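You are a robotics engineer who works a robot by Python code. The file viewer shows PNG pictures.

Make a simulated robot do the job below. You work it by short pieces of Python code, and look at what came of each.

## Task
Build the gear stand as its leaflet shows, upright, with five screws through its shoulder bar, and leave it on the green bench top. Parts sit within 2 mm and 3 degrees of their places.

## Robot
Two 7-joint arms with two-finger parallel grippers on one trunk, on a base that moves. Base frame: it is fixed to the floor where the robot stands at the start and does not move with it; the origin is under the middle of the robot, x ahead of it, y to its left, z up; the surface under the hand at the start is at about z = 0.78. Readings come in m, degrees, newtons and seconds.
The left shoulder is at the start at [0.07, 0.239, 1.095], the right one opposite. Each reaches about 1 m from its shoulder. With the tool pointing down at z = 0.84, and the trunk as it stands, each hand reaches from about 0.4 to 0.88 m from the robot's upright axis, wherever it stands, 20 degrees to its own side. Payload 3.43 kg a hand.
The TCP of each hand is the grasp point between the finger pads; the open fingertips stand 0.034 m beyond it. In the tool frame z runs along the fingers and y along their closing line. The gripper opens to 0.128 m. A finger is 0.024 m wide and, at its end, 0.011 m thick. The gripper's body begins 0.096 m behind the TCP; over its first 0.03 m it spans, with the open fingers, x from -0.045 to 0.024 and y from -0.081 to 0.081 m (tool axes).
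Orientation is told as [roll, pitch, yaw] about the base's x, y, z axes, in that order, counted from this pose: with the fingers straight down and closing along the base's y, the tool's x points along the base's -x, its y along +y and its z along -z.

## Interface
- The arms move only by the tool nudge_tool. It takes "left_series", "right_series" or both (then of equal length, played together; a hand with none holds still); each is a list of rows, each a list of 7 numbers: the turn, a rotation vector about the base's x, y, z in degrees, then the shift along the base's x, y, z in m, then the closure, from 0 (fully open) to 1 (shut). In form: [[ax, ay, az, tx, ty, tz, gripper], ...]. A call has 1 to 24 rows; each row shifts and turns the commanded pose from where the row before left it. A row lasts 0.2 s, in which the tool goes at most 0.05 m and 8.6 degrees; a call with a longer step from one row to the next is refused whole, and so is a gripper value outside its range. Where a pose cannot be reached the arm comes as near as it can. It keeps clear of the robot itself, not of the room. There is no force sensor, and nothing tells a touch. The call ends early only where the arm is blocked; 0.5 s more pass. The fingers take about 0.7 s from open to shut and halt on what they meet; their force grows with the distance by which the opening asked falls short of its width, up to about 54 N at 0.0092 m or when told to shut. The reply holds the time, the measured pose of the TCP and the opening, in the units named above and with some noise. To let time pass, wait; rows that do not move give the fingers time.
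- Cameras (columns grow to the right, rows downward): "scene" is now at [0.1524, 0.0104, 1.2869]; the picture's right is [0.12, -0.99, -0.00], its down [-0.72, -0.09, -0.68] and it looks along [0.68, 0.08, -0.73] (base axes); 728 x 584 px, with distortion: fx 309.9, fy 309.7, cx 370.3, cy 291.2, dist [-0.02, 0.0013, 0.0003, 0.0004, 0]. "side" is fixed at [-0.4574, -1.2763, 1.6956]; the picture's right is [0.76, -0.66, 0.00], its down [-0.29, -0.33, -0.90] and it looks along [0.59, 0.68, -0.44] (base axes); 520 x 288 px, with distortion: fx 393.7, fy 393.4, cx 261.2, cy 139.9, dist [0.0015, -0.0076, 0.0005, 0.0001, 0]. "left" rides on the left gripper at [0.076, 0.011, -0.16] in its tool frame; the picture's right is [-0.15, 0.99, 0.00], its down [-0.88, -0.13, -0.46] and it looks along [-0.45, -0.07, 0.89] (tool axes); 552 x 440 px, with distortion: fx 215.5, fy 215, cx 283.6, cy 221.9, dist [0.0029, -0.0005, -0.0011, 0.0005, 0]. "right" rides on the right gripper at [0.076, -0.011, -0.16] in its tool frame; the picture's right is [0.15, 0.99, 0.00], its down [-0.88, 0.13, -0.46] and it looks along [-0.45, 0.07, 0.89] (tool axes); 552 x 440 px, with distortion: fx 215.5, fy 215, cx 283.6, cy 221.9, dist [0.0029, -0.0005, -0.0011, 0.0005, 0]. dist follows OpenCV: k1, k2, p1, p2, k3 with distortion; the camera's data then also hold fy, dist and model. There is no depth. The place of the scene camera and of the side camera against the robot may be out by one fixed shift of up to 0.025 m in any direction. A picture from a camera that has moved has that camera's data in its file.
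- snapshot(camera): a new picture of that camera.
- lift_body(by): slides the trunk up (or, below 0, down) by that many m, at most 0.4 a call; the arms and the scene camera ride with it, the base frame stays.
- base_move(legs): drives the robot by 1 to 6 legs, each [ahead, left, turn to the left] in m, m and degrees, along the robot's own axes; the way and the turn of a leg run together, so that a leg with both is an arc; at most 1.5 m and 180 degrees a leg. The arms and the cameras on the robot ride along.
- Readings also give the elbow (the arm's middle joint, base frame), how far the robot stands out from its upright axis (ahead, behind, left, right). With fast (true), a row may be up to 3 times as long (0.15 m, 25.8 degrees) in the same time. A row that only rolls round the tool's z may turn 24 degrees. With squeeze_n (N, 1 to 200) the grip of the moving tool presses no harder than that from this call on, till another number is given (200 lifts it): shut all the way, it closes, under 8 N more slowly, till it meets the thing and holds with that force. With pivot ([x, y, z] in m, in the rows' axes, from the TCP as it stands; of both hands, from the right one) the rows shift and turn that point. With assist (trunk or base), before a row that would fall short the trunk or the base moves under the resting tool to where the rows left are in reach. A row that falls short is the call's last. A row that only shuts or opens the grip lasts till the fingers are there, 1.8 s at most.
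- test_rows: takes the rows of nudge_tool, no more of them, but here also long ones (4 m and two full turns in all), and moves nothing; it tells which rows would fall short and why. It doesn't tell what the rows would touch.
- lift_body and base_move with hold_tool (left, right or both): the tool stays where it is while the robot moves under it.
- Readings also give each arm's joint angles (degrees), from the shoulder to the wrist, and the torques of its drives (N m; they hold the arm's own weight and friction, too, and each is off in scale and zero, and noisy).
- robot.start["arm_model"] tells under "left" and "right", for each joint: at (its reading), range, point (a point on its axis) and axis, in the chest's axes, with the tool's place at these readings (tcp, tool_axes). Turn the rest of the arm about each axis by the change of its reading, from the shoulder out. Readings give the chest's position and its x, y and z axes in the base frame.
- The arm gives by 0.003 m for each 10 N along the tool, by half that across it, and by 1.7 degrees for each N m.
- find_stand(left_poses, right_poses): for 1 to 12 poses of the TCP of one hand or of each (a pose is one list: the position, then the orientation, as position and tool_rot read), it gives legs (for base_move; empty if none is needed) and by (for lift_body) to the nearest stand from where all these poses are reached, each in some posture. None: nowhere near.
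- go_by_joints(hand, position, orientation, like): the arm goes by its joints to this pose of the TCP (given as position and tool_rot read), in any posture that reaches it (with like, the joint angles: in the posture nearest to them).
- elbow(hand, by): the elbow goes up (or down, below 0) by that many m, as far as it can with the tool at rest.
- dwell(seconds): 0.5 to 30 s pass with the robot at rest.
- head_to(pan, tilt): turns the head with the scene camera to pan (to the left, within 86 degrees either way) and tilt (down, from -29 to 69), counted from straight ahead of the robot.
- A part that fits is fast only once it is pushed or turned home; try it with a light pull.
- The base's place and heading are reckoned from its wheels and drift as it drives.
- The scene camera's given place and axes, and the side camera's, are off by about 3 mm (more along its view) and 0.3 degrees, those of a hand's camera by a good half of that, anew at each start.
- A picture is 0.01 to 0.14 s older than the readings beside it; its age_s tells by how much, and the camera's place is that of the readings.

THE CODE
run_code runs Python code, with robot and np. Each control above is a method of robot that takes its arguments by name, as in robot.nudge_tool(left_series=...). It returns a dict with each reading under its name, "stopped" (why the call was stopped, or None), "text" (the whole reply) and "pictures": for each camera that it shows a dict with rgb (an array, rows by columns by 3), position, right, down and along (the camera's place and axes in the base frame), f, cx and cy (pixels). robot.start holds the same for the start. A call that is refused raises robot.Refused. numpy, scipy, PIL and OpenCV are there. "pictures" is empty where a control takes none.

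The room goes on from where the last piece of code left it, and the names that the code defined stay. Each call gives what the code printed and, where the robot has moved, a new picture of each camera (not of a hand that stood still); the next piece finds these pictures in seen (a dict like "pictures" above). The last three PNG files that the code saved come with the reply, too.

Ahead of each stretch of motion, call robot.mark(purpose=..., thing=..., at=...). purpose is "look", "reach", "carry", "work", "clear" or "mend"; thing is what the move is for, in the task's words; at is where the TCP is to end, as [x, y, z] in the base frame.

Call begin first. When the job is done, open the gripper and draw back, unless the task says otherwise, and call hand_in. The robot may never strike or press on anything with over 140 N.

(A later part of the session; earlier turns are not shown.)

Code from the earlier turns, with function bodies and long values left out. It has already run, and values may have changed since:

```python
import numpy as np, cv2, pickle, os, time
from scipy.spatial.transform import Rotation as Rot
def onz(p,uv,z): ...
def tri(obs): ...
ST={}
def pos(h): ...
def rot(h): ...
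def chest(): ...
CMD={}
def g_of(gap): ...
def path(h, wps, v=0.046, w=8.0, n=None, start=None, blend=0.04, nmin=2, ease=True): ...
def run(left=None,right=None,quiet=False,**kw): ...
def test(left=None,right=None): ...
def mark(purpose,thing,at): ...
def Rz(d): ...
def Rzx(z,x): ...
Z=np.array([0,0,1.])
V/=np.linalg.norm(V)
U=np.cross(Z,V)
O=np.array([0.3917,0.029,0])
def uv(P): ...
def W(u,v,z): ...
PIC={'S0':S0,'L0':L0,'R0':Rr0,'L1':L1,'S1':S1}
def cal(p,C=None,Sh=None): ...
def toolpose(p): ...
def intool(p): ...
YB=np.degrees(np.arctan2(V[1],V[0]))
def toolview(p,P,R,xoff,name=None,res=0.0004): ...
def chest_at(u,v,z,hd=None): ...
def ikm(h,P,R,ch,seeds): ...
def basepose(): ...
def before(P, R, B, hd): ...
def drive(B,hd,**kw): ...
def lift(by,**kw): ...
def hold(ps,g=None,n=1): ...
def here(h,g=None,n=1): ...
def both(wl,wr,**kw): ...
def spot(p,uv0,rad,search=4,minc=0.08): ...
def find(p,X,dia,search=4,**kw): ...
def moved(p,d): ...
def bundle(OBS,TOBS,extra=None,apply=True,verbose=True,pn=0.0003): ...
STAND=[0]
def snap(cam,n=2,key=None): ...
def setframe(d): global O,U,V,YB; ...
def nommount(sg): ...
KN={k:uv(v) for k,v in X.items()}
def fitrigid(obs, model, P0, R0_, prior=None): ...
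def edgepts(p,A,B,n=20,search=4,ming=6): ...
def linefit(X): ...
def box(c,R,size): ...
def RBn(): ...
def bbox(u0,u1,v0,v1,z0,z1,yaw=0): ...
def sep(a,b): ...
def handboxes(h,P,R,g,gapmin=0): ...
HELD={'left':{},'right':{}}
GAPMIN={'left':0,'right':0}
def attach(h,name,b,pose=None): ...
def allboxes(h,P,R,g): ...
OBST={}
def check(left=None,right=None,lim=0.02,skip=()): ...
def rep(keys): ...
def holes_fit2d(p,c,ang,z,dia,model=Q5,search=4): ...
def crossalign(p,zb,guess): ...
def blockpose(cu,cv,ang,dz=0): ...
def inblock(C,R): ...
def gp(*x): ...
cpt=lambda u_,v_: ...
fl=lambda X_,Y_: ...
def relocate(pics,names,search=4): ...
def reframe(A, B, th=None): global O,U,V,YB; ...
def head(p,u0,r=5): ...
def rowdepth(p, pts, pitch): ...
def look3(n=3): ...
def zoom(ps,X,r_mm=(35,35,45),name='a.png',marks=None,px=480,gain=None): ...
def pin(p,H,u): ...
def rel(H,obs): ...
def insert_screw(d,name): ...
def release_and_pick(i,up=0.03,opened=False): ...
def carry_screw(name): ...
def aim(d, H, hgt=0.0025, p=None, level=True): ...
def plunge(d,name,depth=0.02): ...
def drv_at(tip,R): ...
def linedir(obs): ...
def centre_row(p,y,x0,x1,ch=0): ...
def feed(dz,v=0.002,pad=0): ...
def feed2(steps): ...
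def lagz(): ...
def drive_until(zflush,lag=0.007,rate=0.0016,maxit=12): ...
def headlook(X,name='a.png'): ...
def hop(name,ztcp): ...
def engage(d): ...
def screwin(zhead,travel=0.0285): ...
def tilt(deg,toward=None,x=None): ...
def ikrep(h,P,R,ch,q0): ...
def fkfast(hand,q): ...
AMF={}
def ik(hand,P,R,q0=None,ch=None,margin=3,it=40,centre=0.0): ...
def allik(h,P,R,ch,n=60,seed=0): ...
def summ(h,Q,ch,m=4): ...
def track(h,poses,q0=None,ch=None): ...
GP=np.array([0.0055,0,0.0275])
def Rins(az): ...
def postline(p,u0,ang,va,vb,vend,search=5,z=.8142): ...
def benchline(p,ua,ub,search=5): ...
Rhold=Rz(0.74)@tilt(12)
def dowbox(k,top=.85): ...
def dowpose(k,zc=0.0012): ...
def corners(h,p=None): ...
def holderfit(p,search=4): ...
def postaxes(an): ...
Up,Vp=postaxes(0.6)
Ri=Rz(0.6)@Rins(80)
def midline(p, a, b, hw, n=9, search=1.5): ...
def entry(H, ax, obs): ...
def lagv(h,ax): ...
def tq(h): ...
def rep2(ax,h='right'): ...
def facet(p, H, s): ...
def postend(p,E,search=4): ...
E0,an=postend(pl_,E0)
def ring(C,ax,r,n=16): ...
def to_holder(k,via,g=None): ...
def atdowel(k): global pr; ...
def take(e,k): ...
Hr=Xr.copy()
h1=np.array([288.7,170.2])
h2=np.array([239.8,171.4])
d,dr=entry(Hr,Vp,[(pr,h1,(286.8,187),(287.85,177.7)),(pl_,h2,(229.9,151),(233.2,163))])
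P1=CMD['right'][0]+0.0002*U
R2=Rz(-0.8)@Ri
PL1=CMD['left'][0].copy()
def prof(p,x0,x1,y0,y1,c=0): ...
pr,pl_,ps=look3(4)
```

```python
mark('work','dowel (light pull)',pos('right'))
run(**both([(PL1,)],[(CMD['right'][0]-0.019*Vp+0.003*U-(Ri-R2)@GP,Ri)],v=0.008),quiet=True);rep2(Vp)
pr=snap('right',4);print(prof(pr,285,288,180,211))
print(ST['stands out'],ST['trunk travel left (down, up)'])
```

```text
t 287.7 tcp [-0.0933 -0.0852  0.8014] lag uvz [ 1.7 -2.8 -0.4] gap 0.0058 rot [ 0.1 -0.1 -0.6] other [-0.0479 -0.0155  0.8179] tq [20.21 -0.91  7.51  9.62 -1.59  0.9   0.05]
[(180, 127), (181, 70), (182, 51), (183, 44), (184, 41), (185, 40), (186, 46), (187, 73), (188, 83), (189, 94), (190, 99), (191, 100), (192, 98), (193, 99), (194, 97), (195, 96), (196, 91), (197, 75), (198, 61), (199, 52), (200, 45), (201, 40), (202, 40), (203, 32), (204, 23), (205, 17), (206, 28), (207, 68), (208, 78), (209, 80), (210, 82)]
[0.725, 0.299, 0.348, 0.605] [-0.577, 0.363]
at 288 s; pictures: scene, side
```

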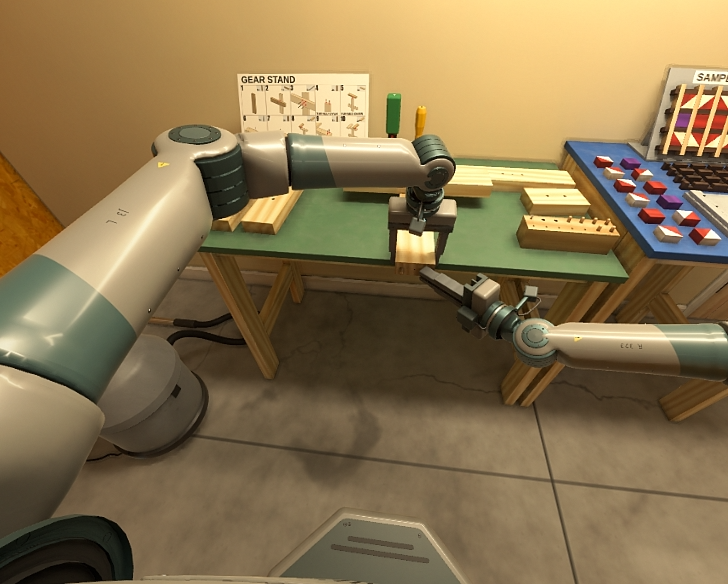

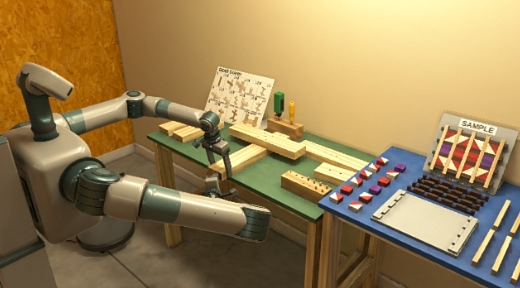

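```python
import time
def ang(Ra,Rb): return np.degrees(Rot.from_matrix(Ra@Rb.T).magnitude())
def trk(h,poses,q,ch):
    Q=[q];em=0
    for p in poses:
        q,e=ik(h,p[0],p[1],q,ch,margin=6,it=12);Q.append(q);em=max(em,e)
        if e>0.004: return None
    return np.array(Q)
def interp(a,b,n=None):
    n=n or max(2,int(max(ang(a[1],b[1])/12,np.linalg.norm(a[0]-b[0])/0.06))+1);rv=Rot.from_matrix(b[1]@a[1].T).as_rotvec()
    return [(a[0]+t*(b[0]-a[0]),Rot.from_rotvec(t*rv).as_matrix()@a[1]) for t in np.linspace(0,1,n+1)[1:]]
def marg(h,Q): rg=AMF[h]['rg'];return np.minimum(Q-rg[:,0],rg[:,1]-Q).min()
chF=chest_at(-0.05,-0.40,1.095);chB=chest_at(-0.05,-0.66,1.095);dFB=chF[0]-chB[0]
qr0=np.array(ST['right_joint angles']);ql0=np.array(ST['left_joint angles'])
PICK={}
for sx in(1,-1):
    Pk=W(-0.351-0.034,0.4065,0.8165);Rk=Rzx(-Z,sx*U)
    s0=(pos('right')+chF[0]-chest()[0],rot('right'))
    Q=trk('right',interp(s0,(Pk+0.12*Z-0.1*V,Rk))+interp((Pk+0.12*Z-0.1*V,Rk),(Pk,Rk)),qr0,chF)
    print('sx',sx,'rot',ang(Rk,rot('right')).round(0),None if Q is None else (Q[-1].round(0),marg('right',Q).round(0)))
    if Q is not None: PICK[sx]=(Pk,Rk,Q[-1])
    summ('right',allik('right',Pk,Rk,chF,40),chF,2)
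for nm,Ph,Rh in(('near',W(-0.05,0.075,0.8165),tilt(-12)),('far',W(-0.05,-0.03,0.8165),Rzx(-Z,V))):
    print(nm);summ('right',allik('right',Ph,Rh,chB,60),chB,3)
for sx in(1,-1):
    print('left ins',sx);summ('left',allik('left',W(-0.05,-0.11,0.7955),Rzx(V,sx*U),chB,60),chB,3)
print(ql0,qr0)
```

```text
sx 1 rot 142.0 (array([ 85.,  24., -85.,  38., -95.,  88., -76.]), np.float64(15.0))
      [  70.   12.  -16.   38. -160.  107.  -90.] elbow [-0.37  0.08  0.98]
      [ 100.   18. -144.   38.  -41.   70.  -83.] elbow [-0.4   0.08  1.14]
      [  71.   -0.   27.   38.  -27. -106.   73.] elbow [-0.3   0.08  0.99]
      [ 100.   18. -143.   38.  138.  -70.   97.] elbow [-0.4   0.08  1.14]
sx -1 rot 95.0 (array([  98.,   20., -135.,   38.,  130.,  -73.,  -81.]), np.float64(6.0))
      [ 71.   1.  23.  38. 158. 107.  75.] elbow [-0.31  0.08  0.99]
      [  99.   18. -141.   38.  -44.   71.   97.] elbow [-0.4   0.08  1.14]
      [  72.   -2.   34.   38.  -34. -105. -109.] elbow [-0.29  0.09  0.99]
      [ 100.   18. -143.   38.  137.  -71.  -83.] elbow [-0.4   0.08  1.14]
near
      [  77.   -8.  -49.   31. -127.  109. -148.] elbow [-0.2  -0.18  1.02]
      [  90.   -5. -106.   31.  -70.   92. -145.] elbow [-0.22 -0.17  1.09]
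      [  97.  -11. -144.   31.  -30.   83. -153.] elbow [-0.19 -0.17  1.13]
      [  77.   -8.  -54.   31.   58. -107.   33.] elbow [-0.21 -0.18  1.03]
      [  81.   -6.  -70.   31.   75. -103.   35.] elbow [-0.22 -0.17  1.04]
      [  97.  -11. -144.   31.  150.  -83.   27.] elbow [-0.19 -0.17  1.13]
far
      [  67.    9.  -60.   85. -117.  111.   65.] elbow [-0.33 -0.19  0.94]
      [  92.   13. -100.   85.  -87.   81.   71.] elbow [-0.35 -0.17  1.11]
      [ 117.   -3. -144.   85.  -44.   46.   54.] elbow [-0.25 -0.2   1.27]
      [  66.    9.  -60.   85.   63. -112. -115.] elbow [-0.33 -0.19  0.94]
      [  74.   12.  -72.   85.   73. -103. -111.] elbow [-0.35 -0.18  0.99]
      [  94.   13. -103.   85.   95.  -78. -109.] elbow [-0.35 -0.17  1.12]
left ins 1
      [ -0.   0. -45. 118. 115.  51. 143.] elbow [ 0.17 -0.57  0.67]
      [ -8.  -9. -34. 118. 117.  37. 133.] elbow [ 0.1  -0.62  0.68]
      [ 35.  17. -86. 118. 127.  94. 169.] elbow [ 0.29 -0.34  0.76]
      [  6.   6. -53. 118. -64. -61. -31.] elbow [ 0.21 -0.52  0.67]
      [-14. -18. -27. 118. -58. -26. -58.] elbow [ 0.04 -0.66  0.7 ]
      [  51.   16. -103.  118.  -44. -107.    1.] elbow [ 0.28 -0.27  0.82]
left ins -1
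      [ -1.  -1. -44. 118. 115.  50. -38.] elbow [ 0.16 -0.57  0.67]
      [ 22.  15. -71. 118. 121.  80. -20.] elbow [ 0.27 -0.42  0.71]
      [  56.   15. -109.  118.  140.  112.    6.] elbow [ 0.27 -0.25  0.85]
      [  1.   1. -46. 118. -64. -52. 144.] elbow [ 0.18 -0.56  0.67]
      [-14. -19. -26. 118. -58. -25. 121.] elbow [ 0.04 -0.66  0.7 ]
      [ 36.  17. -86. 118. -53. -94. 169.] elbow [ 0.29 -0.34  0.76]
[ 90.4   9.1 -97.6  78.3  80.  -78.7  72. ] [  68.6   46.1 -106.6  115.1  -49.   -33.9   20.9]
at 288 s; pictures: none, as the robot has not moved
```

```python
rs=np.random.RandomState(1)
Pk,Rk,qk=PICK[-1]
Rbar0=np.stack([U,-V*np.sign(np.cross(U,V)[2])*-1,Z],1)
Rbar0=np.stack([U,np.cross(Z,U),Z],1);print(np.linalg.det(Rbar0))
Pl0=(W(-0.0,-0.05,0.98)+(chB[0]-chest()[0]),Rhold)
Ql0=trk('left',interp((pos('left')+(chB[0]-chest()[0]),rot('left')),Pl0),ql0,chB)
Pr0=(Pk+0.15*Z-0.08*V-dFB,Rk);Qr0=trk('right',interp((Pk-dFB,Rk),Pr0),qk,chB)
HOLD={'near':(W(-0.05,0.075,0.8165),tilt(-12)),'far':(W(-0.05,-0.03,0.8165),Rzx(-Z,V))}
cands=[]
for i in range(6000):
    Rb=Rot.random(random_state=rs).as_matrix();a,w,n=Rb.T
    if (-n)@U<0.2: continue
    Rr=Rzx(-n,-a)
    for sl in(1,-1):
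        Rl=Rzx(n,sl*a)
        for sx in(1,-1):
            Rin=Rzx(V,sx*U)
            for hn,(Ph,Rh) in HOLD.items():
                c=max(ang(Rr,Rk),ang(Rl,Rhold))+max(ang(Rr,Rh),ang(Rl,Rin))+0.25*(ang(Rr,Rk)+ang(Rl,Rhold)+ang(Rr,Rh)+ang(Rl,Rin))
                cands.append((c,Rb,sl,sx,hn))
cands.sort(key=lambda x:x[0]);print(len(cands),cands[0][0],cands[500][0],cands[3000][0])
out=[];t0=time.time()
for c,Rb,sl,sx,hn in cands[:3000]:
    if time.time()-t0>50: break
    a,w,n=Rb.T;C=W(rs.uniform(-.12,.02),rs.uniform(-.22,-.1),rs.uniform(.98,1.08))
    Hr_=(C-0.034*a+0.021*n,Rzx(-n,-a));Hl_=(C-0.021*n,Rzx(n,sl*a));Pin=(W(-0.05,-0.13,0.7955),Rzx(V,sx*U))
    pre=(Hl_[0]-0.06*n,Hl_[1])
    QL=trk('left',interp(Pl0,pre)+interp(pre,Hl_)+interp(Hl_,Pin),Ql0[-1],chB)
    if QL is None: continue
    post=(Hr_[0]+0.06*n,Hr_[1]);ab=(HOLD[hn][0]+0.08*Z,HOLD[hn][1])
    QR=trk('right',interp(Pr0,Hr_)+interp(Hr_,post)+interp(post,ab)+interp(ab,HOLD[hn]),Qr0[-1],chB)
    if QR is None: continue
    out.append((np.abs(np.diff(QL,axis=0)).sum()+np.abs(np.diff(QR,axis=0)).sum(),c,C,Rb,sl,sx,hn,QL,QR))
print(len(out),time.time()-t0)
out.sort(key=lambda x:x[0])
def uvd(d): return np.array([d@U,d@V,d[2]])
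for o in out[:12]:
    print(round(o[0]),round(o[1]),uv(o[2]).round(2),'a',uvd(o[3][:,0]).round(2),'n',uvd(o[3][:,2]).round(2),o[4:7],'marg',marg('left',o[7]).round(0),marg('right',o[8]).round(0),o[7][-1].round(0),o[8][-1].round(0))
```

```text
1.0000000000000002
19184 255.26273782589504 311.8934744168756 374.0036892646033
346 50.02000141143799
936 312 [-0.11 -0.13  1.  ] a [ 0.74 -0.41  0.54] n [-0.44  0.31  0.84] (-1, -1, 'far') marg 8.0 9.0 [ 25.  16. -77. 120. -59. -86. 162.] [ 106.    8. -122.   85.  111.  -63. -112.]
936 319 [-0.11 -0.11  1.01] a [ 0.61 -0.66  0.45] n [-0.29  0.35  0.89] (-1, -1, 'far') marg 6.0 9.0 [ 31.  17. -84. 120. -57. -92. 166.] [ 106.    8. -123.   85.  111.  -62. -113.]
962 325 [-0.04 -0.11  0.99] a [ 0.58 -0.58  0.57] n [-0.5   0.3   0.81] (-1, -1, 'far') marg 7.0 9.0 [ 26.  16. -79. 120. -59. -88. 163.] [ 106.    8. -123.   85.  111.  -63. -112.]
987 351 [-0.09 -0.14  1.07] a [ 0.4  -0.34  0.85] n [-0.71  0.47  0.52] (1, 1, 'far') marg 6.0 6.0 [-16. -17. -29. 120. 119.  27. 124.] [ 100.   11. -113.   85.  102.  -71. -110.]
1001 349 [-0.03 -0.12  0.99] a [ 0.73 -0.64  0.25] n [-0.29  0.05  0.96] (-1, -1, 'far') marg 7.0 9.0 [ 29.  17. -82. 120. -57. -91. 165.] [ 106.    8. -122.   85.  111.  -63. -112.]
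1016 337 [-0.12 -0.17  1.04] a [ 0.81 -0.47  0.36] n [-0.35  0.1   0.93] (-1, -1, 'far') marg 6.0 9.0 [ 27.  16. -79. 120. -58. -88. 163.] [ 106.    8. -123.   85.  111.  -63. -113.]
1032 349 [-0.12 -0.1   1.06] a [ 0.01 -0.85  0.53] n [-0.42  0.47  0.77] (-1, -1, 'far') marg 6.0 9.0 [ 31.  17. -84. 120. -56. -93. 166.] [ 107.    7. -125.   85.  113.  -61. -113.]
1050 344 [-0.12 -0.12  1.01] a [-0.14 -0.97  0.2 ] n [-0.48  0.24  0.85] (-1, 1, 'far') marg 6.0 9.0 [  48.   16. -103.  120.  -47. -109.   -1.] [ 107.    7. -125.   85.  113.  -61. -113.]
1055 349 [-0.05 -0.17  1.03] a [ 0.49 -0.25  0.83] n [-0.72  0.43  0.55] (1, 1, 'far') marg 6.0 6.0 [-16. -17. -29. 120. 119.  27. 124.] [ 102.   10. -117.   85.  106.  -67. -111.]
1060 351 [-0.11 -0.16  1.08] a [ 0.58 -0.27  0.77] n [-0.76  0.16  0.63] (1, 1, 'far') marg 6.0 9.0 [-15. -16. -30. 120. 118.  28. 126.] [ 106.    8. -123.   85.  111.  -63. -113.]
1064 350 [-0.03 -0.14  1.05] a [ 0.45 -0.23  0.86] n [-0.83  0.26  0.5 ] (1, 1, 'far') marg 6.0 6.0 [-15. -16. -30. 120. 118.  28. 125.] [ 104.    9. -119.   85.  107.  -66. -111.]
1070 340 [-0.04 -0.14  1.06] a [ 0.87 -0.44  0.23] n [-0.23  0.06  0.97] (-1, -1, 'far') marg 6.0 9.0 [ 31.  17. -84. 120. -57. -92. 166.] [ 105.    8. -122.   85.  110.  -63. -112.]
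at 288 s; pictures: none, as the robot has not moved
```

```python
for (ur,vr,hd) in((-0.2,-0.37,0),(-0.3,-0.37,0),(-0.15,-0.40,-20),(-0.2,-0.42,-20),(-0.35,-0.37,0)):
    c_=chest_at(ur,vr,1.095,YB+hd)
    for sx in(1,-1):
        Pk=W(-0.351+0.034,0.4065,0.8165);Rk=Rzx(-Z,sx*U)
        q,e=ik('left',Pk,Rk,[95,15,-110,50,100,-75,70-sx*0],c_,margin=6,it=100)
        T=c_[1]@chest()[1].T;s0=(c_[0]+T@(pos('left')+0.15*Z-chest()[0]),T@rot('left'))
        Q=trk('left',interp(s0,(Pk+0.12*Z-0.05*V,Rk))+interp((Pk+0.12*Z-0.05*V,Rk),(Pk,Rk)),ql0,c_)
        print(ur,vr,hd,sx,q.round(0),round(e,4),None if Q is None else (Q[-1].round(0),marg('left',Q).round(0)))
for ur,vr in((-0.05,-0.68),(-0.12,-0.68),(-0.05,-0.72)):
    c_=chest_at(ur,vr,1.095);print(ur,vr)
    for nm,Ph,Rh in(('near',W(-0.05,0.075,0.8165),tilt(-12)),('near2',W(-0.05,0.05,0.8165),tilt(-6))):
        q,e=ik('left',Ph,Rh,ql0,c_,margin=6,it=100);print('  ',nm,q.round(0),round(e,4))
    q,e=ik('right',W(-0.05,-0.11,0.7955),Rzx(V,-U),qr0,c_,margin=6,it=100);print('   ins',q.round(0),round(e,4))
```

```text
-0.2 -0.37 0 1 [ 86. -17. -90.  22.  88. -84. -51.] 0.0237 None
-0.2 -0.37 0 -1 [ 86. -17. -90.  22.  88. -84. 129.] 0.0237 None
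-0.3 -0.37 0 1 [  90.   -6. -103.   32.  101.  -83.  -52.] 0.0001 (array([ 87.,  -6., -94.,  32.,  91., -86., -52.]), np.float64(17.0))
-0.3 -0.37 0 -1 [  91.   -7. -110.   32.  108.  -81.  127.] 0.0 (array([ 87.,  -6., -95.,  32.,  92., -86., 128.]), np.float64(17.0))
-0.15 -0.4 -20 1 [  89.    3. -103.   30.  102.  -83.  -45.] 0.0002 (array([ 87.,   4., -94.,  29.,  92., -86., -44.]), np.float64(21.0))
-0.15 -0.4 -20 -1 [  91.    3. -110.   29.  108.  -81.  135.] 0.0 (array([ 87.,   4., -94.,  29.,  93., -86., 136.]), np.float64(21.0))
-0.2 -0.42 -20 1 [  90.    9. -104.   34.  101.  -83.  -46.] 0.0001 (array([ 87.,  10., -94.,  33.,  92., -86., -46.]), np.float64(21.0))
-0.2 -0.42 -20 -1 [  92.    9. -111.   33.  108.  -81.  133.] 0.0 (array([ 88.,   9., -95.,  33.,  93., -86., 134.]), np.float64(21.0))
-0.35 -0.37 0 1 [  91.    2. -103.   42.  100.  -82.  -51.] 0.0 (array([ 87.,   2., -94.,  42.,  91., -86., -50.]), np.float64(21.0))
-0.35 -0.37 0 -1 [  93.    1. -110.   42.  107.  -79.  129.] 0.0 (array([ 88.,   2., -95.,  42.,  92., -85., 130.]), np.float64(22.0))
-0.05 -0.68
   near [ 86. -15. -96.   8.  99. -97.  22.] 0.0057
   near2 [ 88.   1. -95.  47.  96. -89.  46.] 0.0
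   ins [  51.   17. -102.  116.  -42. -104.    2.] 0.0
-0.12 -0.68
   near [ 87.   0. -95.  30.  99. -96.  30.] 0.0001
   near2 [ 88.  10. -95.  56.  96. -89.  45.] 0.0
   ins [  51.    7. -101.  108.  -41. -106.    1.] 0.0001
-0.05 -0.72
   near [ 86. -11. -94.  19.  97. -96.  14.] 0.1654
   near2 [ 87. -10. -95.  19.  96. -91.  29.] 0.0001
   ins [  54.   17. -100.  112.  -39. -100.    5.] 0.0
at 288 s; pictures: none, as the robot has not moved
```

```python
rs=np.random.RandomState(2)
chF=chest_at(-0.31,-0.37,1.095);chB=chest_at(-0.09,-0.70,1.095);dFB=chF[0]-chB[0]
Pk=W(-0.351+0.034,0.4065,0.8165)
Hold=(W(-0.05,0.05,0.8165),tilt(-6));Pin=(W(-0.05,-0.13,0.7955),Rzx(V,-U))
Sr=(pos('right')+(chB[0]-chest()[0])+0.08*Z-0.06*V,rot('right'));Qs=trk('right',interp((pos('right')+(chB[0]-chest()[0]),rot('right')),Sr),qr0,chB)
out=[];t0=time.time();cands=[]
for i in range(20000):
    Rb=Rot.random(random_state=rs).as_matrix();a,w,n=Rb.T
    for sx in(1,-1):
        Rk=Rzx(-Z,sx*U);Rl=Rzx(-n,sx*a)
        for sr in(1,-1):
            Rr=Rzx(n,sr*a);A_=[ang(Rl,Rk),ang(Rr,Sr[1]),ang(Rl,Hold[1]),ang(Rr,Pin[1])]
            c=sum(A_)
            if c<340: cands.append((c,Rb,sx,sr))
cands.sort(key=lambda x:x[0]);print(len(cands),cands[0][0],time.time()-t0)
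Q0={}
for sx in(1,-1):
    Rk=Rzx(-Z,sx*U);q,e=ik('left',Pk,Rk,[87,-6,-95,32,92,-86,-52 if sx==1 else 128],chF,it=100)
    s=(Pk+0.12*Z-0.05*V-dFB,Rk);Q0[sx]=(s,trk('left',interp((Pk-dFB,Rk),s),q,chB)[-1])
for c,Rb,sx,sr in cands*3:
    if time.time()-t0>70: break
    a,w,n=Rb.T;C=W(rs.uniform(-.2,-.02),rs.uniform(-.25,-.1),rs.uniform(.98,1.14))
    Hl_=(C+0.034*a+0.021*n,Rzx(-n,sx*a));Hr_=(C-0.021*n,Rzx(n,sr*a));pre=(Hr_[0]-0.06*n,Hr_[1])
    post=(Hl_[0]+0.06*n,Hl_[1]);ab=(Hold[0]+0.08*Z,Hold[1])
    QL=trk('left',interp(Q0[sx][0],Hl_)+interp(Hl_,post)+interp(post,ab)+interp(ab,Hold),Q0[sx][1],chB)
    if QL is None: continue
    QR=trk('right',interp(Sr,pre)+interp(pre,Hr_)+interp(Hr_,Pin),Qs[-1],chB)
    if QR is None: continue
    out.append((np.abs(np.diff(QL,axis=0)).sum()+np.abs(np.diff(QR,axis=0)).sum(),c,C,Rb,sx,sr,QL,QR))
out.sort(key=lambda x:x[0]);print(len(out))
for o in out[:15]:
    print(round(o[0]),round(o[1]),uv(o[2]).round(2),'a',uvd(o[3][:,0]).round(2),'n',uvd(o[3][:,2]).round(2),o[4:6],'marg',marg('left',o[6]).round(0),marg('right',o[7]).round(0),o[6][-1].round(0),o[7][-1].round(0))
```

```text
4266 228.88322760558316 61.85995626449585
68
673 247 [-0.17 -0.17  1.04] a [ 0.9  -0.29 -0.33] n [0.44 0.64 0.63] (1, -1) marg 9.0 8.0 [  91.    3. -104.   44.  105.  -86.   40.] [ 40.  12. -89. 112. -49. -96.  -8.]
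681 234 [-0.12 -0.16  1.04] a [ 0.91 -0.41 -0.1 ] n [0.36 0.63 0.68] (1, -1) marg 6.0 10.0 [  93.    2. -109.   44.  110.  -84.   39.] [ 39.  12. -88. 112. -50. -95.  -9.]
683 249 [-0.15 -0.15  1.02] a [ 0.82 -0.4  -0.4 ] n [0.56 0.69 0.45] (1, -1) marg 9.0 6.0 [  91.    3. -105.   44.  105.  -86.   40.] [ 43.  12. -92. 112. -48. -98.  -6.]
701 232 [-0.1  -0.16  0.98] a [ 0.9  -0.43 -0.01] n [0.33 0.67 0.67] (1, -1) marg 6.0 11.0 [  94.    2. -113.   44.  113.  -82.   38.] [ 38.  12. -86. 112. -51. -93. -10.]
728 233 [-0.04 -0.15  0.99] a [ 0.83 -0.56 -0.03] n [0.43 0.6  0.67] (1, -1) marg 7.0 12.0 [  91.    3. -103.   44.  104.  -86.   40.] [ 36.  12. -85. 112. -52. -92. -11.]
728 243 [-0.1  -0.21  1.02] a [ 0.95 -0.29  0.11] n [0.07 0.56 0.83] (1, -1) marg 6.0 11.0 [  94.    2. -114.   44.  114.  -82.   38.] [ 36.  12. -84. 112. -52. -92. -11.]
729 239 [-0.08 -0.18  1.11] a [ 0.77 -0.62 -0.18] n [0.57 0.52 0.64] (1, -1) marg 14.0 7.0 [  91.    3. -103.   44.  104.  -86.   40.] [ 40.  12. -89. 112. -49. -96.  -8.]
729 238 [-0.04 -0.17  1.07] a [ 0.83 -0.55 -0.11] n [0.43 0.5  0.75] (1, -1) marg 8.0 11.0 [  91.    3. -103.   44.  104.  -86.   40.] [ 37.  12. -85. 112. -52. -92. -11.]
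737 237 [-0.03 -0.12  0.99] a [ 0.93 -0.34 -0.12] n [0.31 0.61 0.72] (1, -1) marg 6.0 12.0 [ 100.   -3. -136.   44.  137.  -74.   32.] [ 37.  12. -85. 112. -52. -93. -11.]
744 252 [-0.07 -0.14  0.99] a [ 0.95  0.24 -0.2 ] n [0.04 0.56 0.83] (-1, -1) marg 6.0 11.0 [  95.    1. -116.   44.  117.  -81.   38.] [ 40.  12. -88. 112. -50. -95.  -8.]
744 237 [-0.13 -0.21  1.03] a [ 0.86 -0.51  0.05] n [0.27 0.53 0.8 ] (1, -1) marg 11.0 11.0 [  91.    3. -103.   44.  104.  -86.   40.] [ 35.  12. -83. 112. -53. -91. -12.]
750 248 [-0.08 -0.12  1.02] a [ 0.76 -0.54 -0.36] n [0.63 0.5  0.6 ] (1, -1) marg 17.0 12.0 [  91.    3. -103.   44.  104.  -86.   40.] [ 36.  12. -84. 112. -52. -92. -11.]
750 242 [-0.1  -0.22  0.98] a [ 0.92 -0.34 -0.17] n [0.34 0.52 0.78] (1, -1) marg 17.0 11.0 [  91.    3. -103.   44.  104.  -86.   40.] [ 35.  12. -83. 112. -53. -91. -12.]
753 236 [-0.03 -0.11  1.03] a [ 0.74 -0.67  0.05] n [0.47 0.57 0.68] (1, -1) marg 6.0 12.0 [  93.    2. -111.   44.  111.  -83.   39.] [ 36.  12. -85. 112. -52. -92. -11.]
753 244 [-0.15 -0.13  0.98] a [ 0.89 -0.41 -0.19] n [0.38 0.44 0.81] (1, -1) marg 16.0 12.0 [  90.    3. -102.   44.  103.  -87.   40.] [ 33.  11. -80. 112. -54. -88. -14.]
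at 288 s; pictures: none, as the robot has not moved
```

```python
HELD['right'].clear();GAPMIN['right']=0;GAPMIN['left']=0
E0,an=postend(snap('left',4),E0-0.003*Vp)
OBST['pd2']=lambda:box(E0-0.03*Up-0.008*Vp,RBn(),[.008,.016,.008])
BF=W(-0.31,-0.37,0);hd0=basepose()[1];dF=BF-basepose()[0]
def hoframe():
    n=0.5*U+0.55*V+0.67*Z;n/=np.linalg.norm(n);a=0.78*U-0.6*V-0.1*Z;a-=n*(a@n);a/=np.linalg.norm(a);return a,np.cross(n,a),n
a_,w_,n_h=hoframe();Ch=W(-0.31,0.17,1.11)
Rk=Rzx(-Z,U);Pk=W(-0.351+0.034,0.4065,0.8165)
RHr=Rzx(n_h,-a_);RHl=Rzx(-n_h,a_)
Sr=Ch-0.09*n_h-0.10*U-0.03*V-0.02*Z
gO=g_of(0.116)
P4=CMD['right'][0]+0.0025*Vp-0.001*U
pr_=[(P4,Ri,g_of(0.02))]*1+path('right',[(P4-0.04*Vp,None,g_of(0.03)),(Sr-dF,RHr,gO)],start=(P4,Ri,g_of(0.02)),blend=0.025)
PL=CMD['left'][0].copy()
pl=[(PL,Rhold,gO)]*2+path('left',[(PL+0.05*Z,),(Pk+0.12*Z-0.015*V-dF,Rk)],start=(PL,Rhold,gO),blend=0.02)
check(left=pl,right=pr_,lim=0.03);test(left=pl,right=pr_)
QL=track('left',pl);QR=track('right',pr_)
def links(h,q,ch): pts=fkfast(h,q)[2];return uv(ch[0]+pts[[3,5]]@ch[1].T).round(2).tolist()
chF=(chest()[0]+dF,chest()[1]);print(links('left',QL[-1],chF),links('right',QR[-1],chF))
check(left=[(pl[-1][0]+t*dF,Rk,gO) for t in np.linspace(0,1,12)],right=[(pr_[-1][0]+t*dF,RHr,gO) for t in np.linspace(0,1,12)],lim=0.06,frm=1)
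s=pl[-1];s=(s[0]+dF,s[1],s[2])
p2=path('left',[(Pk,),(Pk+0.10*Z,),(Ch+0.034*a_+0.07*n_h,RHl)],start=s);Q2=track('left',p2,QL[-1],chF);print(links('left',Q2[-1],chF))
p3=path('right',[(Ch-0.021*n_h,)],start=(Sr,RHr,gO));Q3=track('right',p3,QR[-1],chF);print(links('right',Q3[-1],chF))
```

```text
left post end u -0.0498 v -0.0496 width 0.0892 ang [0.84 0.84] [24, 24]
rows 17 near: l.tip+1/post -26@0, l.tip-1/post -25@0, r.tip+1/pd2 -5@0, r.tip-1/pd2 2@0, r.tip+1/post 4@0, r.tip-1/post 4@0, l.fin+1/post 4@0, l.fin-1/post 4@0, l.tip-1/bench 7@0, l.tip+1/bench 7@0, r.fin-1/pd2 25@0, r.fin+1/pd2 26@0
every row is in reach
left max err 0.0001 at 16 end [ 97.  -1. -91.  41.  95. -94. -47.] min [ 90.  -1. -98.  41.  80. -94. -47.] max [ 97.   9. -91.  76.  95. -78.  70.] step 10.0
right max err 0.0001 at 9 end [ 54.  59. -95. 138. -97. -63.  36.] min [  54.   46. -107.  114.  -97.  -63.   19.] max [ 68.  59. -95. 138. -49. -33.  36.] step 10.0
[[-0.11, 0.12, 1.14], [-0.32, 0.39, 1.17]] [[-0.9, -0.1, 0.94], [-0.57, -0.04, 0.87]]
rows 12 near: r.wrist/blue -51@11, r.cam/blue 9@11, r.body/blue 28@11, r.body/dwn6 45@11, l.tip+1/shoulder 51@3, l.tip-1/shoulder 51@7, r.fin+1/dwn5 53@11, r.body/holder 53@11, r.fin+1/dwn6 54@11, r.wrist/bench 55@11, r.body/dwn5 56@11
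left max err 0.0002 at 0 end [  99.   25.  -70.   72.  141. -105.   13.] min [  90.   -4.  -93.   35.   93. -110.  -51.] max [ 99.  25. -70.  72. 141. -88.  13.] step 9.0
[[0.08, 0.09, 1.17], [-0.13, 0.32, 1.31]]
right max err 0.0001 at 5 end [ 63.  36. -88. 132. -73. -60.  18.] min [ 55.  36. -94. 132. -94. -62.  18.] max [ 63.  57. -88. 138. -73. -60.  34.] step 6.0
[[-0.78, 0.02, 0.93], [-0.44, 0.03, 0.94]]
at 288 s; pictures: scene, side
```

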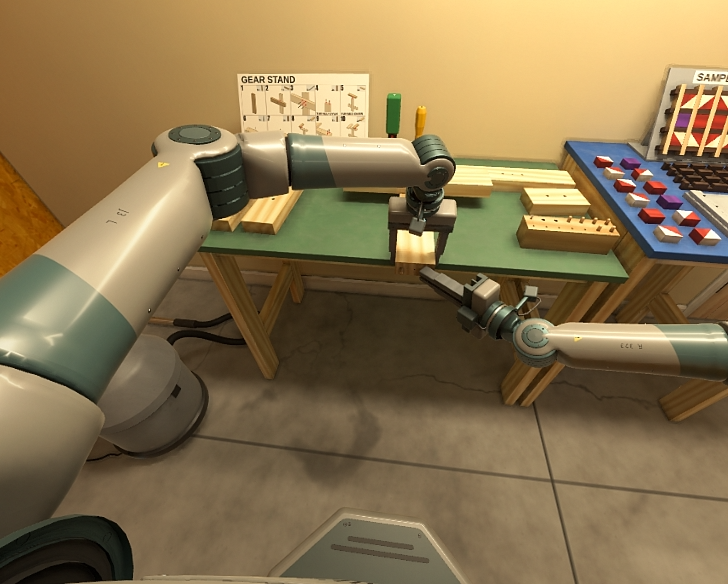

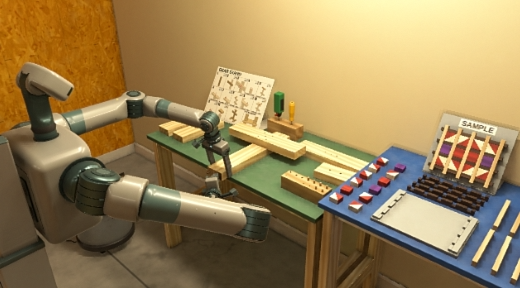

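```python
BF=W(-0.18,-0.41,0);hdF=hd0-20;T20=Rz(-20)
def after(P,R,B,hd): b,h=basepose();T=Rz(hd-h);return B+T@(np.array(P)-b),T@R
def chest_after(B,hd): return after(chest()[0],chest()[1],B,hd)
def drivecheck(L,Rr_,B,hd,lim=0.06,**kw):
    b,h=basepose();ts=np.linspace(0,1,12)
    f=lambda s:[after(s[0],s[1],b+t*(B-b),h+t*(hd-h))+(s[2],) for t in ts]
    return check(left=f(L),right=f(Rr_),lim=lim,frm=1,**kw)
a_,w_,n_h=[T20@x for x in hoframe()];Ch=BF+T20@(0.0*U+0.54*V)+1.08*Z
RHr=Rzx(n_h,-a_);RHl=Rzx(-n_h,a_)
Sr=Ch-0.09*n_h+T20@(-0.08*U-0.02*V)
pr_=[(P4,Ri,g_of(0.02))]*1+path('right',[(P4-0.04*Vp,None,g_of(0.03)),before(Sr,RHr,BF,hdF)+(gO,)],start=(P4,Ri,g_of(0.02)),blend=0.025)
pl=[(PL,Rhold,gO)]*2+path('left',[(PL+0.05*Z,),before(Pk+0.12*Z-0.015*V,Rk,BF,hdF)],start=(PL,Rhold,gO),blend=0.02)
check(left=pl,right=pr_,lim=0.03,frm=2);test(left=pl,right=pr_)
QL=track('left',pl);QR=track('right',pr_)
chF=chest_after(BF,hdF);print(links('left',QL[-1],chF),links('right',QR[-1],chF))
drivecheck(pl[-1],pr_[-1],BF,hdF)
s=after(*pl[-1][:2],BF,hdF)+(gO,)
p2=path('left',[(Pk,),(Pk+0.10*Z,),(Ch+0.034*a_+0.07*n_h,RHl)],start=s);Q2=track('left',p2,QL[-1],chF);print(links('left',Q2[-1],chF),links('left',Q2[4],chF),uv(Sr))
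p3=path('right',[(Ch-0.021*n_h,)],start=(Sr,RHr,gO));Q3=track('right',p3,QR[-1],chF);print(links('right',Q3[-1],chF))
```

```text
rows 15 near: l.tip-1/bench 11@2, l.tip-1/post 11@3, l.tip+1/bench 12@2, l.tip+1/post 13@2, l.fin+1/post 13@2, r.tip+1/pd2 14@2, l.fin-1/post 14@2, r.tip-1/pd2 19@2, r.tip+1/post 30@2
every row is in reach
left max err 0.0000 at 12 end [ 97.  10. -92.  40.  95. -94. -40.] min [ 90.   8. -98.  40.  80. -94. -40.] max [ 97.  14. -92.  76.  95. -78.  70.] step 12.0
right max err 0.0001 at 9 end [ 53.  55. -95. 136. -96. -63.  34.] min [  53.   46. -107.  114.  -96.  -63.   19.] max [ 68.  55. -95. 136. -49. -33.  34.] step 10.0
[[-0.08, 0.15, 1.14], [-0.32, 0.39, 1.17]] [[-0.81, -0.34, 0.93], [-0.52, -0.17, 0.86]]
rows 12 near: r.wrist/blue 47@11, l.tip+1/shoulder 51@2, l.tip-1/shoulder 51@6, r.body/blue 52@11
left max err 0.0002 at 0 end [  97.   26.  -72.   75.  140. -103.   11.] min [  90.    8.  -94.   34.   93. -109.  -44.] max [ 98.  26. -72.  75. 140. -88.  11.] step 8.0
[[0.04, 0.16, 1.15], [-0.25, 0.3, 1.28]] [[-0.1, 0.15, 1.11], [-0.32, 0.41, 1.11]] [-0.4584 -0.0106  1.0197]
right max err 0.0001 at 4 end [ 60.  36. -89. 129. -78. -60.  20.] min [ 54.  36. -94. 129. -93. -63.  20.] max [ 60.  53. -89. 135. -78. -60.  32.] step 6.0
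[[-0.75, -0.21, 0.91], [-0.44, -0.08, 0.91]]
at 288 s; pictures: scene, side
```

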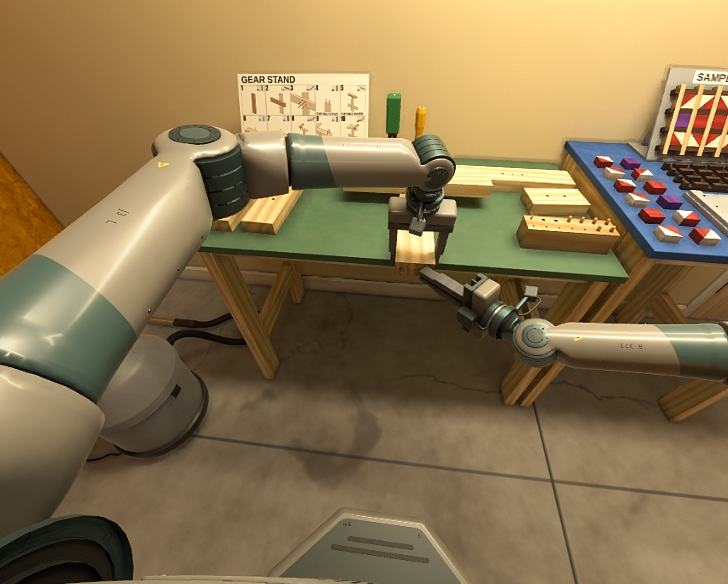

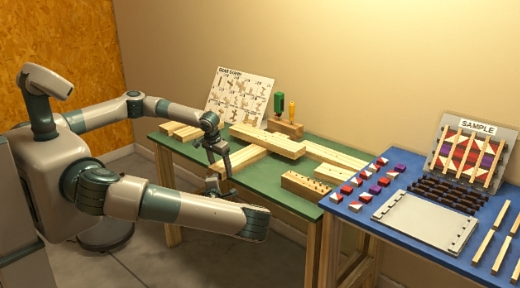

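```python
pr_=[(CMD['right'][0],Ri,g_of(0.02))]+path('right',[(P4-0.04*Vp,None,g_of(0.03)),before(Sr,RHr,BF,hdF)+(gO,)],start=(CMD['right'][0],Ri,g_of(0.02)),blend=0.025)
pl=[(PL,Rhold,gO)]*1+path('left',[(PL+0.05*Z,),before(Pk+0.12*Z-0.015*V,Rk,BF,hdF)],start=(PL,Rhold,gO),blend=0.02,n=len(pr_)-1)
mark('clear','post and dowel',pl[-1][0])
run(left=pl,right=pr_)
ps=snap('scene',4);pl_=snap('left',3)
zoom((ps,pl_),E0,(70,90),px=700,gain=.8)
```

```text
Traceback (most recent call last):
  File "code143", line 4, in <module>
    run(left=pl,right=pr_)
    ~~~^^^^^^^^^^^^^^^^^^^
Refused: row 4 steps farther than a row can; nothing moved
at 288 s; pictures: scene, side
```

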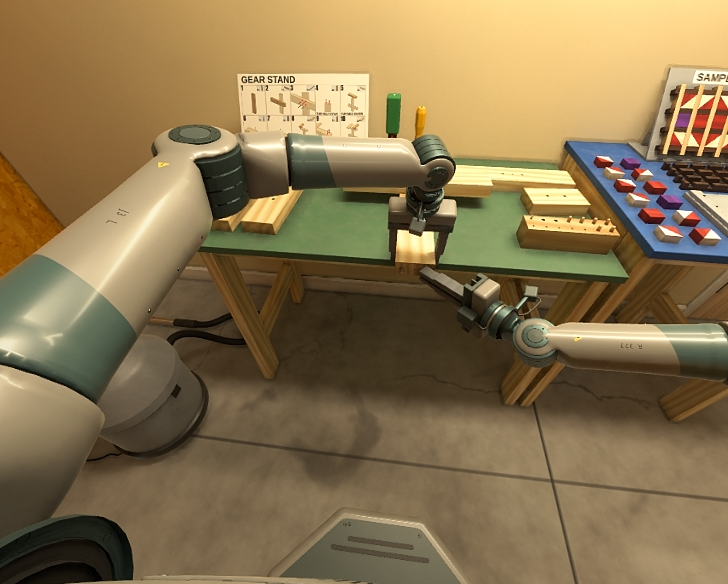

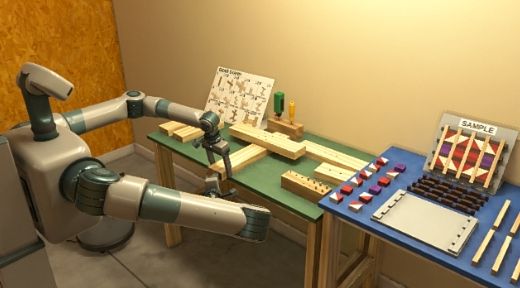

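```python
def both2(wl,wr,sl=None,sr=None,**kw):
    N=max(len(path('left',wl,start=sl,**kw)),len(path('right',wr,start=sr,**kw)))
    return path('left',wl,start=sl,n=N,**kw),path('right',wr,start=sr,n=N,**kw)
sl=(PL,Rhold,gO);sr=(CMD['right'][0],Ri,g_of(0.02))
pl,pr_=both2([(PL+0.055*Z,),before(Pk+0.12*Z-0.015*V,Rk,BF,hdF)],[(P4-0.04*Vp,None,g_of(0.03)),before(Sr,RHr,BF,hdF)+(gO,)],sl,sr,blend=0.02)
pl=[sl]+pl;pr_=[sr]+pr_
res=check(left=pl,right=pr_,lim=0.02,frm=1)
assert min(v[0] for v in res.values())>0.001
run(left=pl,right=pr_)
ps=snap('scene',4);pl_=snap('left',3)
zoom((ps,pl_),E0,(70,90),px=700,gain=.8)
```

```text
rows 14 near: r.tip+1/pd2 2@1, r.tip-1/pd2 9@1, r.tip+1/post 10@1, r.tip-1/post 10@1, l.tip-1/bench 11@1, l.tip+1/bench 12@1, l.tip-1/post 13@2, l.tip+1/post 13@1, l.fin+1/post 13@1, l.fin-1/post 14@1
left [0.4643 0.1577 0.9385] [-0.1, 0.1, -63.1] gap 0.116 err mm [ 0.1 -0.1  2. ] deg [ 0.   0.1 -0.2] q [96.8, 11.2, -91.4, 42.2, 94.5, -94.8, -39.0]
right [ 0.1698 -0.1524  1.0202] [-132.2, 5.3, 134.4] gap 0.116 err mm [-0.7 -1.3  0.5] deg [0.1 0.2 0.1] q [54.9, 54.9, -97.0, 136.5, -95.7, -64.4, 33.5]
t 291.7 chest [-0.3099, -0.0824, 1.0945] base [-0.3117, -0.0851, 6.9]
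at 292 s; pictures: scene, right, left, side, a.png
```

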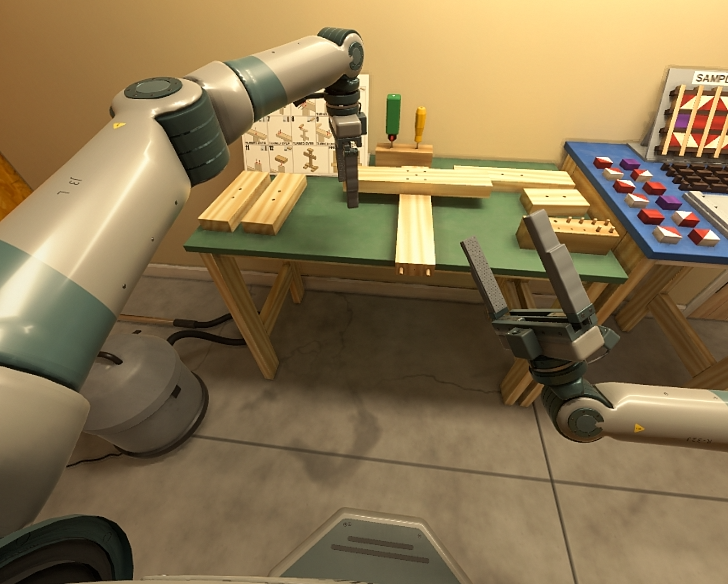

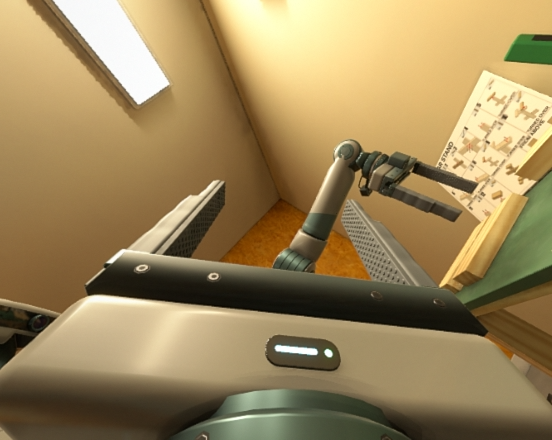

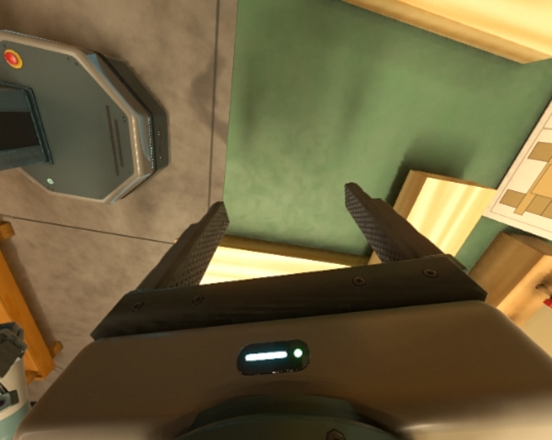

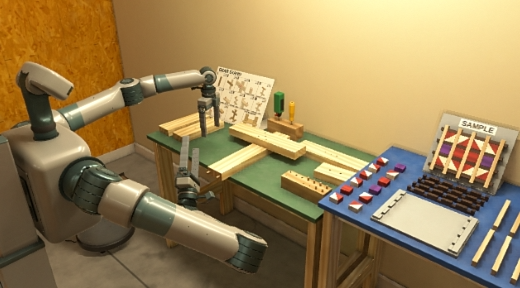

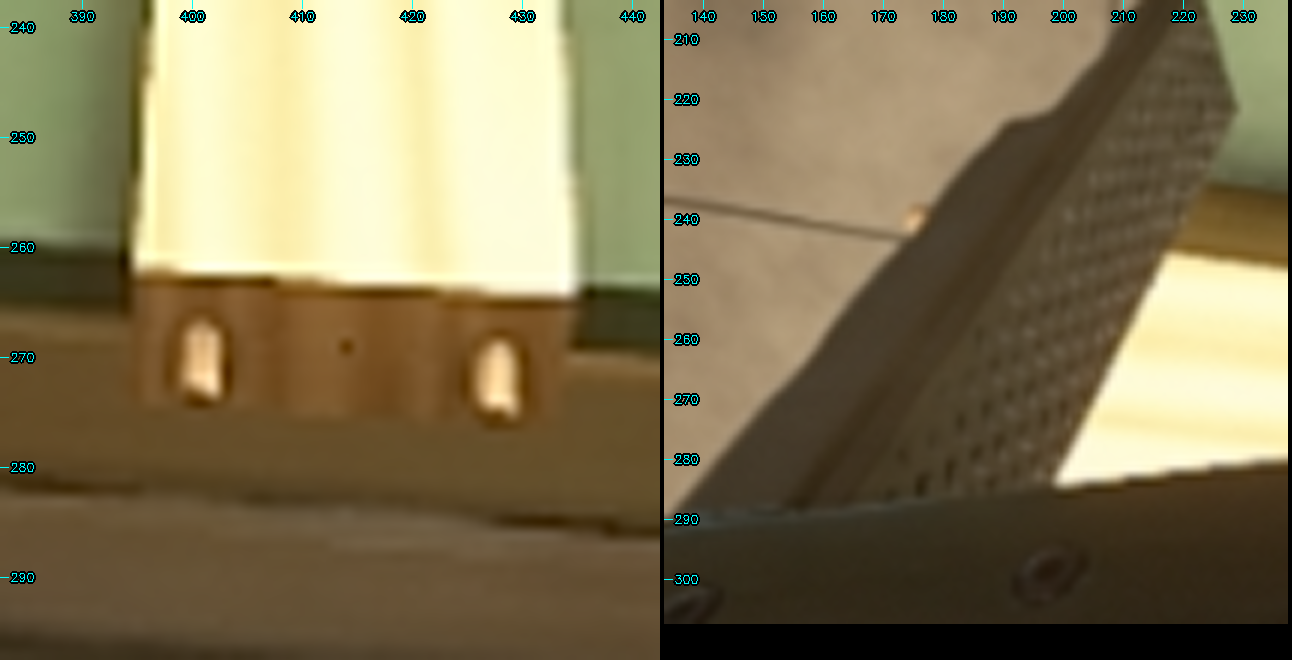

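```python
PIC['post4']=ps['raw'];FRAME4=(O.copy(),U.copy(),V.copy())
drivecheck(here('left')[0],here('right')[0],BF,hdF,lim=0.05)
mark('reach','base bar',Pk)
drive(BF,hdF);STAND[0]=4
pr,pl_,ps=look3(3)
B3=np.array([W(*KN[k]) for k in('base1','basec','base2')])
zoom((pl_,ps),B3[1],(120,150),px=800,marks=B3)
```

```text
rows 12 near: r.wrist/blue 47@11
left [ 0.8286 -0.2277  0.9374] [-0.2, 0.2, -82.5] gap 0.116 err mm [0. 0. 0.] deg [0. 0. 0.] q [96.8, 11.1, -91.4, 42.0, 94.5, -94.8, -39.0]
right [ 0.4474 -0.4226  1.0192] [-132.1, 5.4, 115.0] gap 0.116 err mm [0. 0. 0.] deg [0. 0. 0.] q [54.9, 54.9, -97.0, 136.4, -95.7, -64.4, 33.5]
t 294.6 chest [0.0174, -0.1981, 1.0958] base [0.0139, -0.1983, -12.6]
base uv [-0.178  -0.4051  0.    ]
at 295 s; pictures: scene, right, left, side, a.png
```

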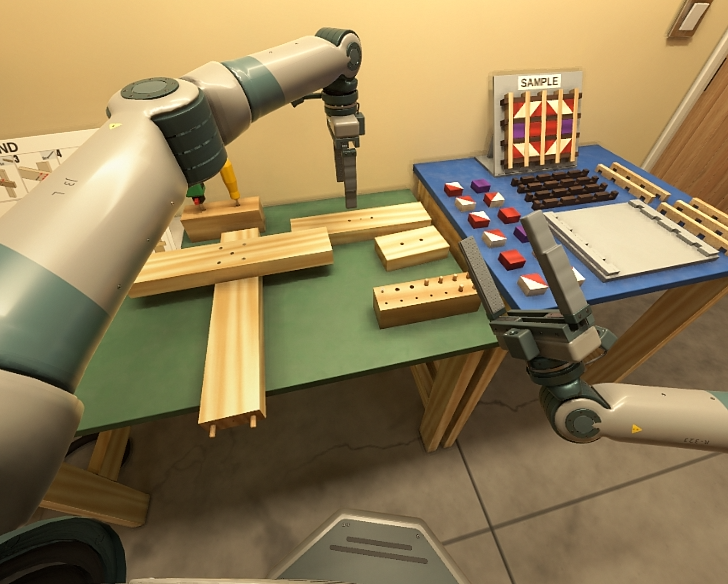

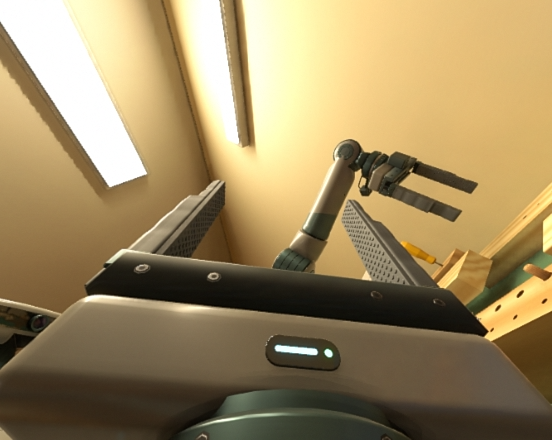

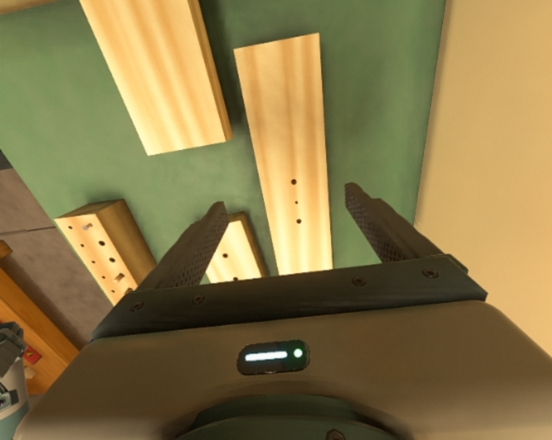

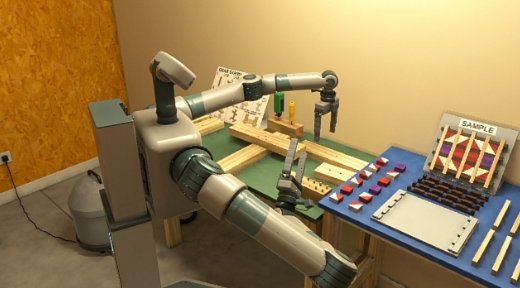

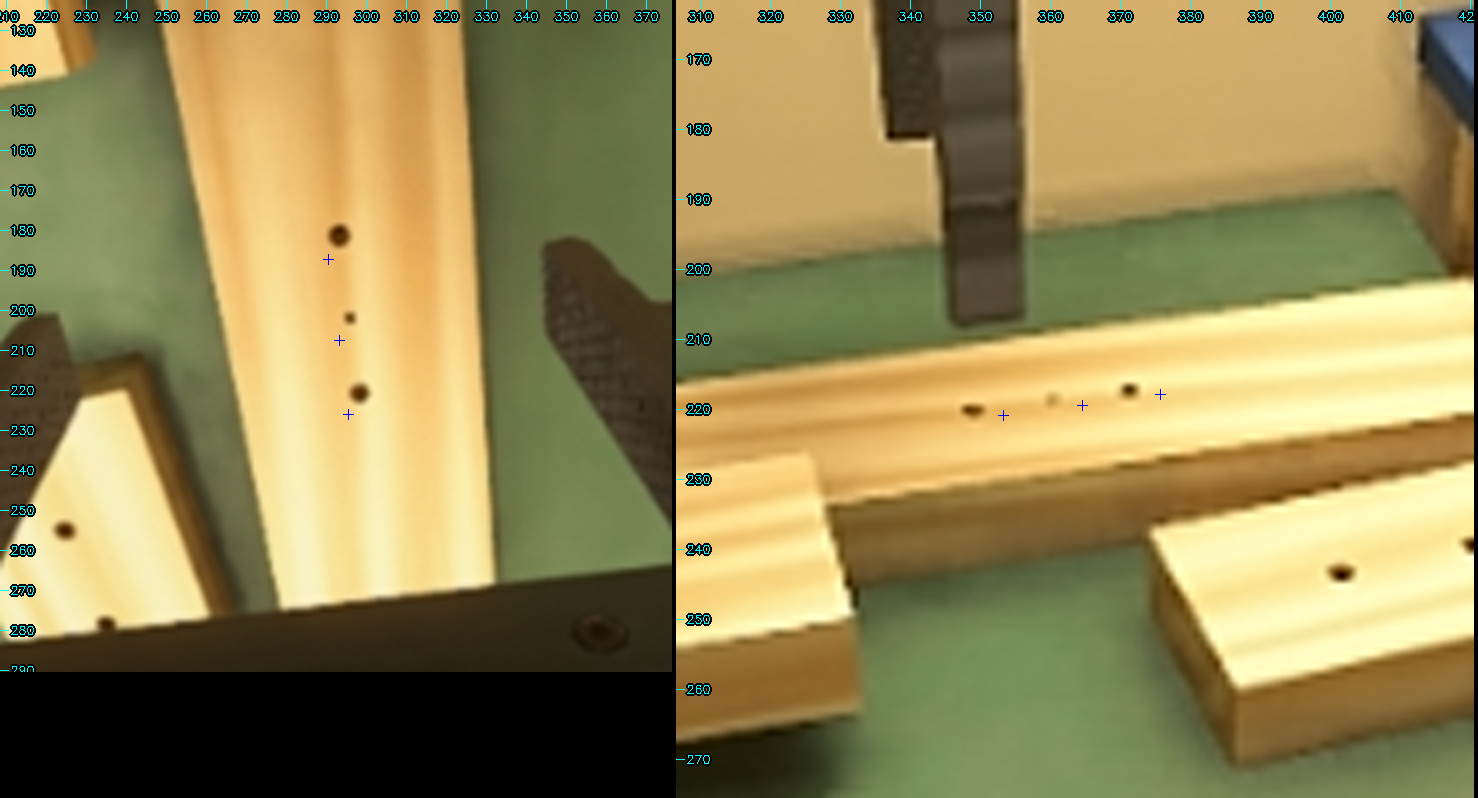

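```python
obs={'base2':((293.2,181.3),(349,220.2)),'basec':((296,202),(360.3,218.6)),'base1':((298.4,220.7),(371.4,217.3)),'cap2':((224.7,255),(401.7,243.4))}
A=[];Bm=[]
for k,(a,b) in obs.items():
    a=spot(pl_,np.array(a),2.5 if k!='basec' else 1.3,2);b2=spot(ps,np.array(b),1.5,2);b=np.array(b) if b2 is None else b2
    print(k,KN[k],uv(onz(pl_,a,.814)).round(4),uv(onz(ps,b,.814)).round(4),uv(tri([(pl_,a),(ps,b)])[0]).round(4))
    A.append(KN[k][:2]);Bm.append(uv(onz(pl_,a,.814))[:2])
benchline(ps,-0.5,-0.12,8)
postline(ps,-0.05+0.008,0.76,-0.04,0.2,-0.048,search=7)
# bar edges in the left camera
for dv in(.0445,-.0445):
    e=edgepts(pl_,W(-0.19,0.411+dv,.814),W(-0.44,0.411+dv,.814),30,6);c,d,s_=linefit(uv(onz(pl_,e,.814)));print(c.round(4),np.degrees(np.arctan(-d[1]/d[0])).round(2),s_)
```

```text
base2 [-0.3204  0.4065  0.8134] [-0.3125  0.4109  0.814 ] [-0.3099  0.4102  0.814 ] [-0.3112  0.4109  0.8139]
basec [-0.3507  0.4062  0.8131] [-0.3423  0.4111  0.814 ] [-0.339   0.4086  0.814 ] [-0.3409  0.411   0.813 ]
base1 [-0.3805  0.4062  0.8133] [-0.3721  0.4112  0.814 ] [-0.3695  0.4094  0.814 ] [-0.371   0.411   0.8135]
cap2 [-0.4251  0.2819  0.8128] [-0.4166  0.2885  0.814 ] [-0.4151  0.2861  0.814 ] [-0.4164  0.2881  0.8129]
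scene bench edge v at u=0 -0.0013 ang 0.28 40 4.688454856455789e-05
scene post end u -0.0436 v -0.0498 width 0.0894 ang [1.35 1.46] [24, 24]
[-0.3037  0.4553  0.814 ] 0.33 5.34223627455849e-05
[-0.315   0.3665  0.814 ] 0.34 3.81678037597629e-05
at 295 s; pictures: none, as the robot has not moved
```

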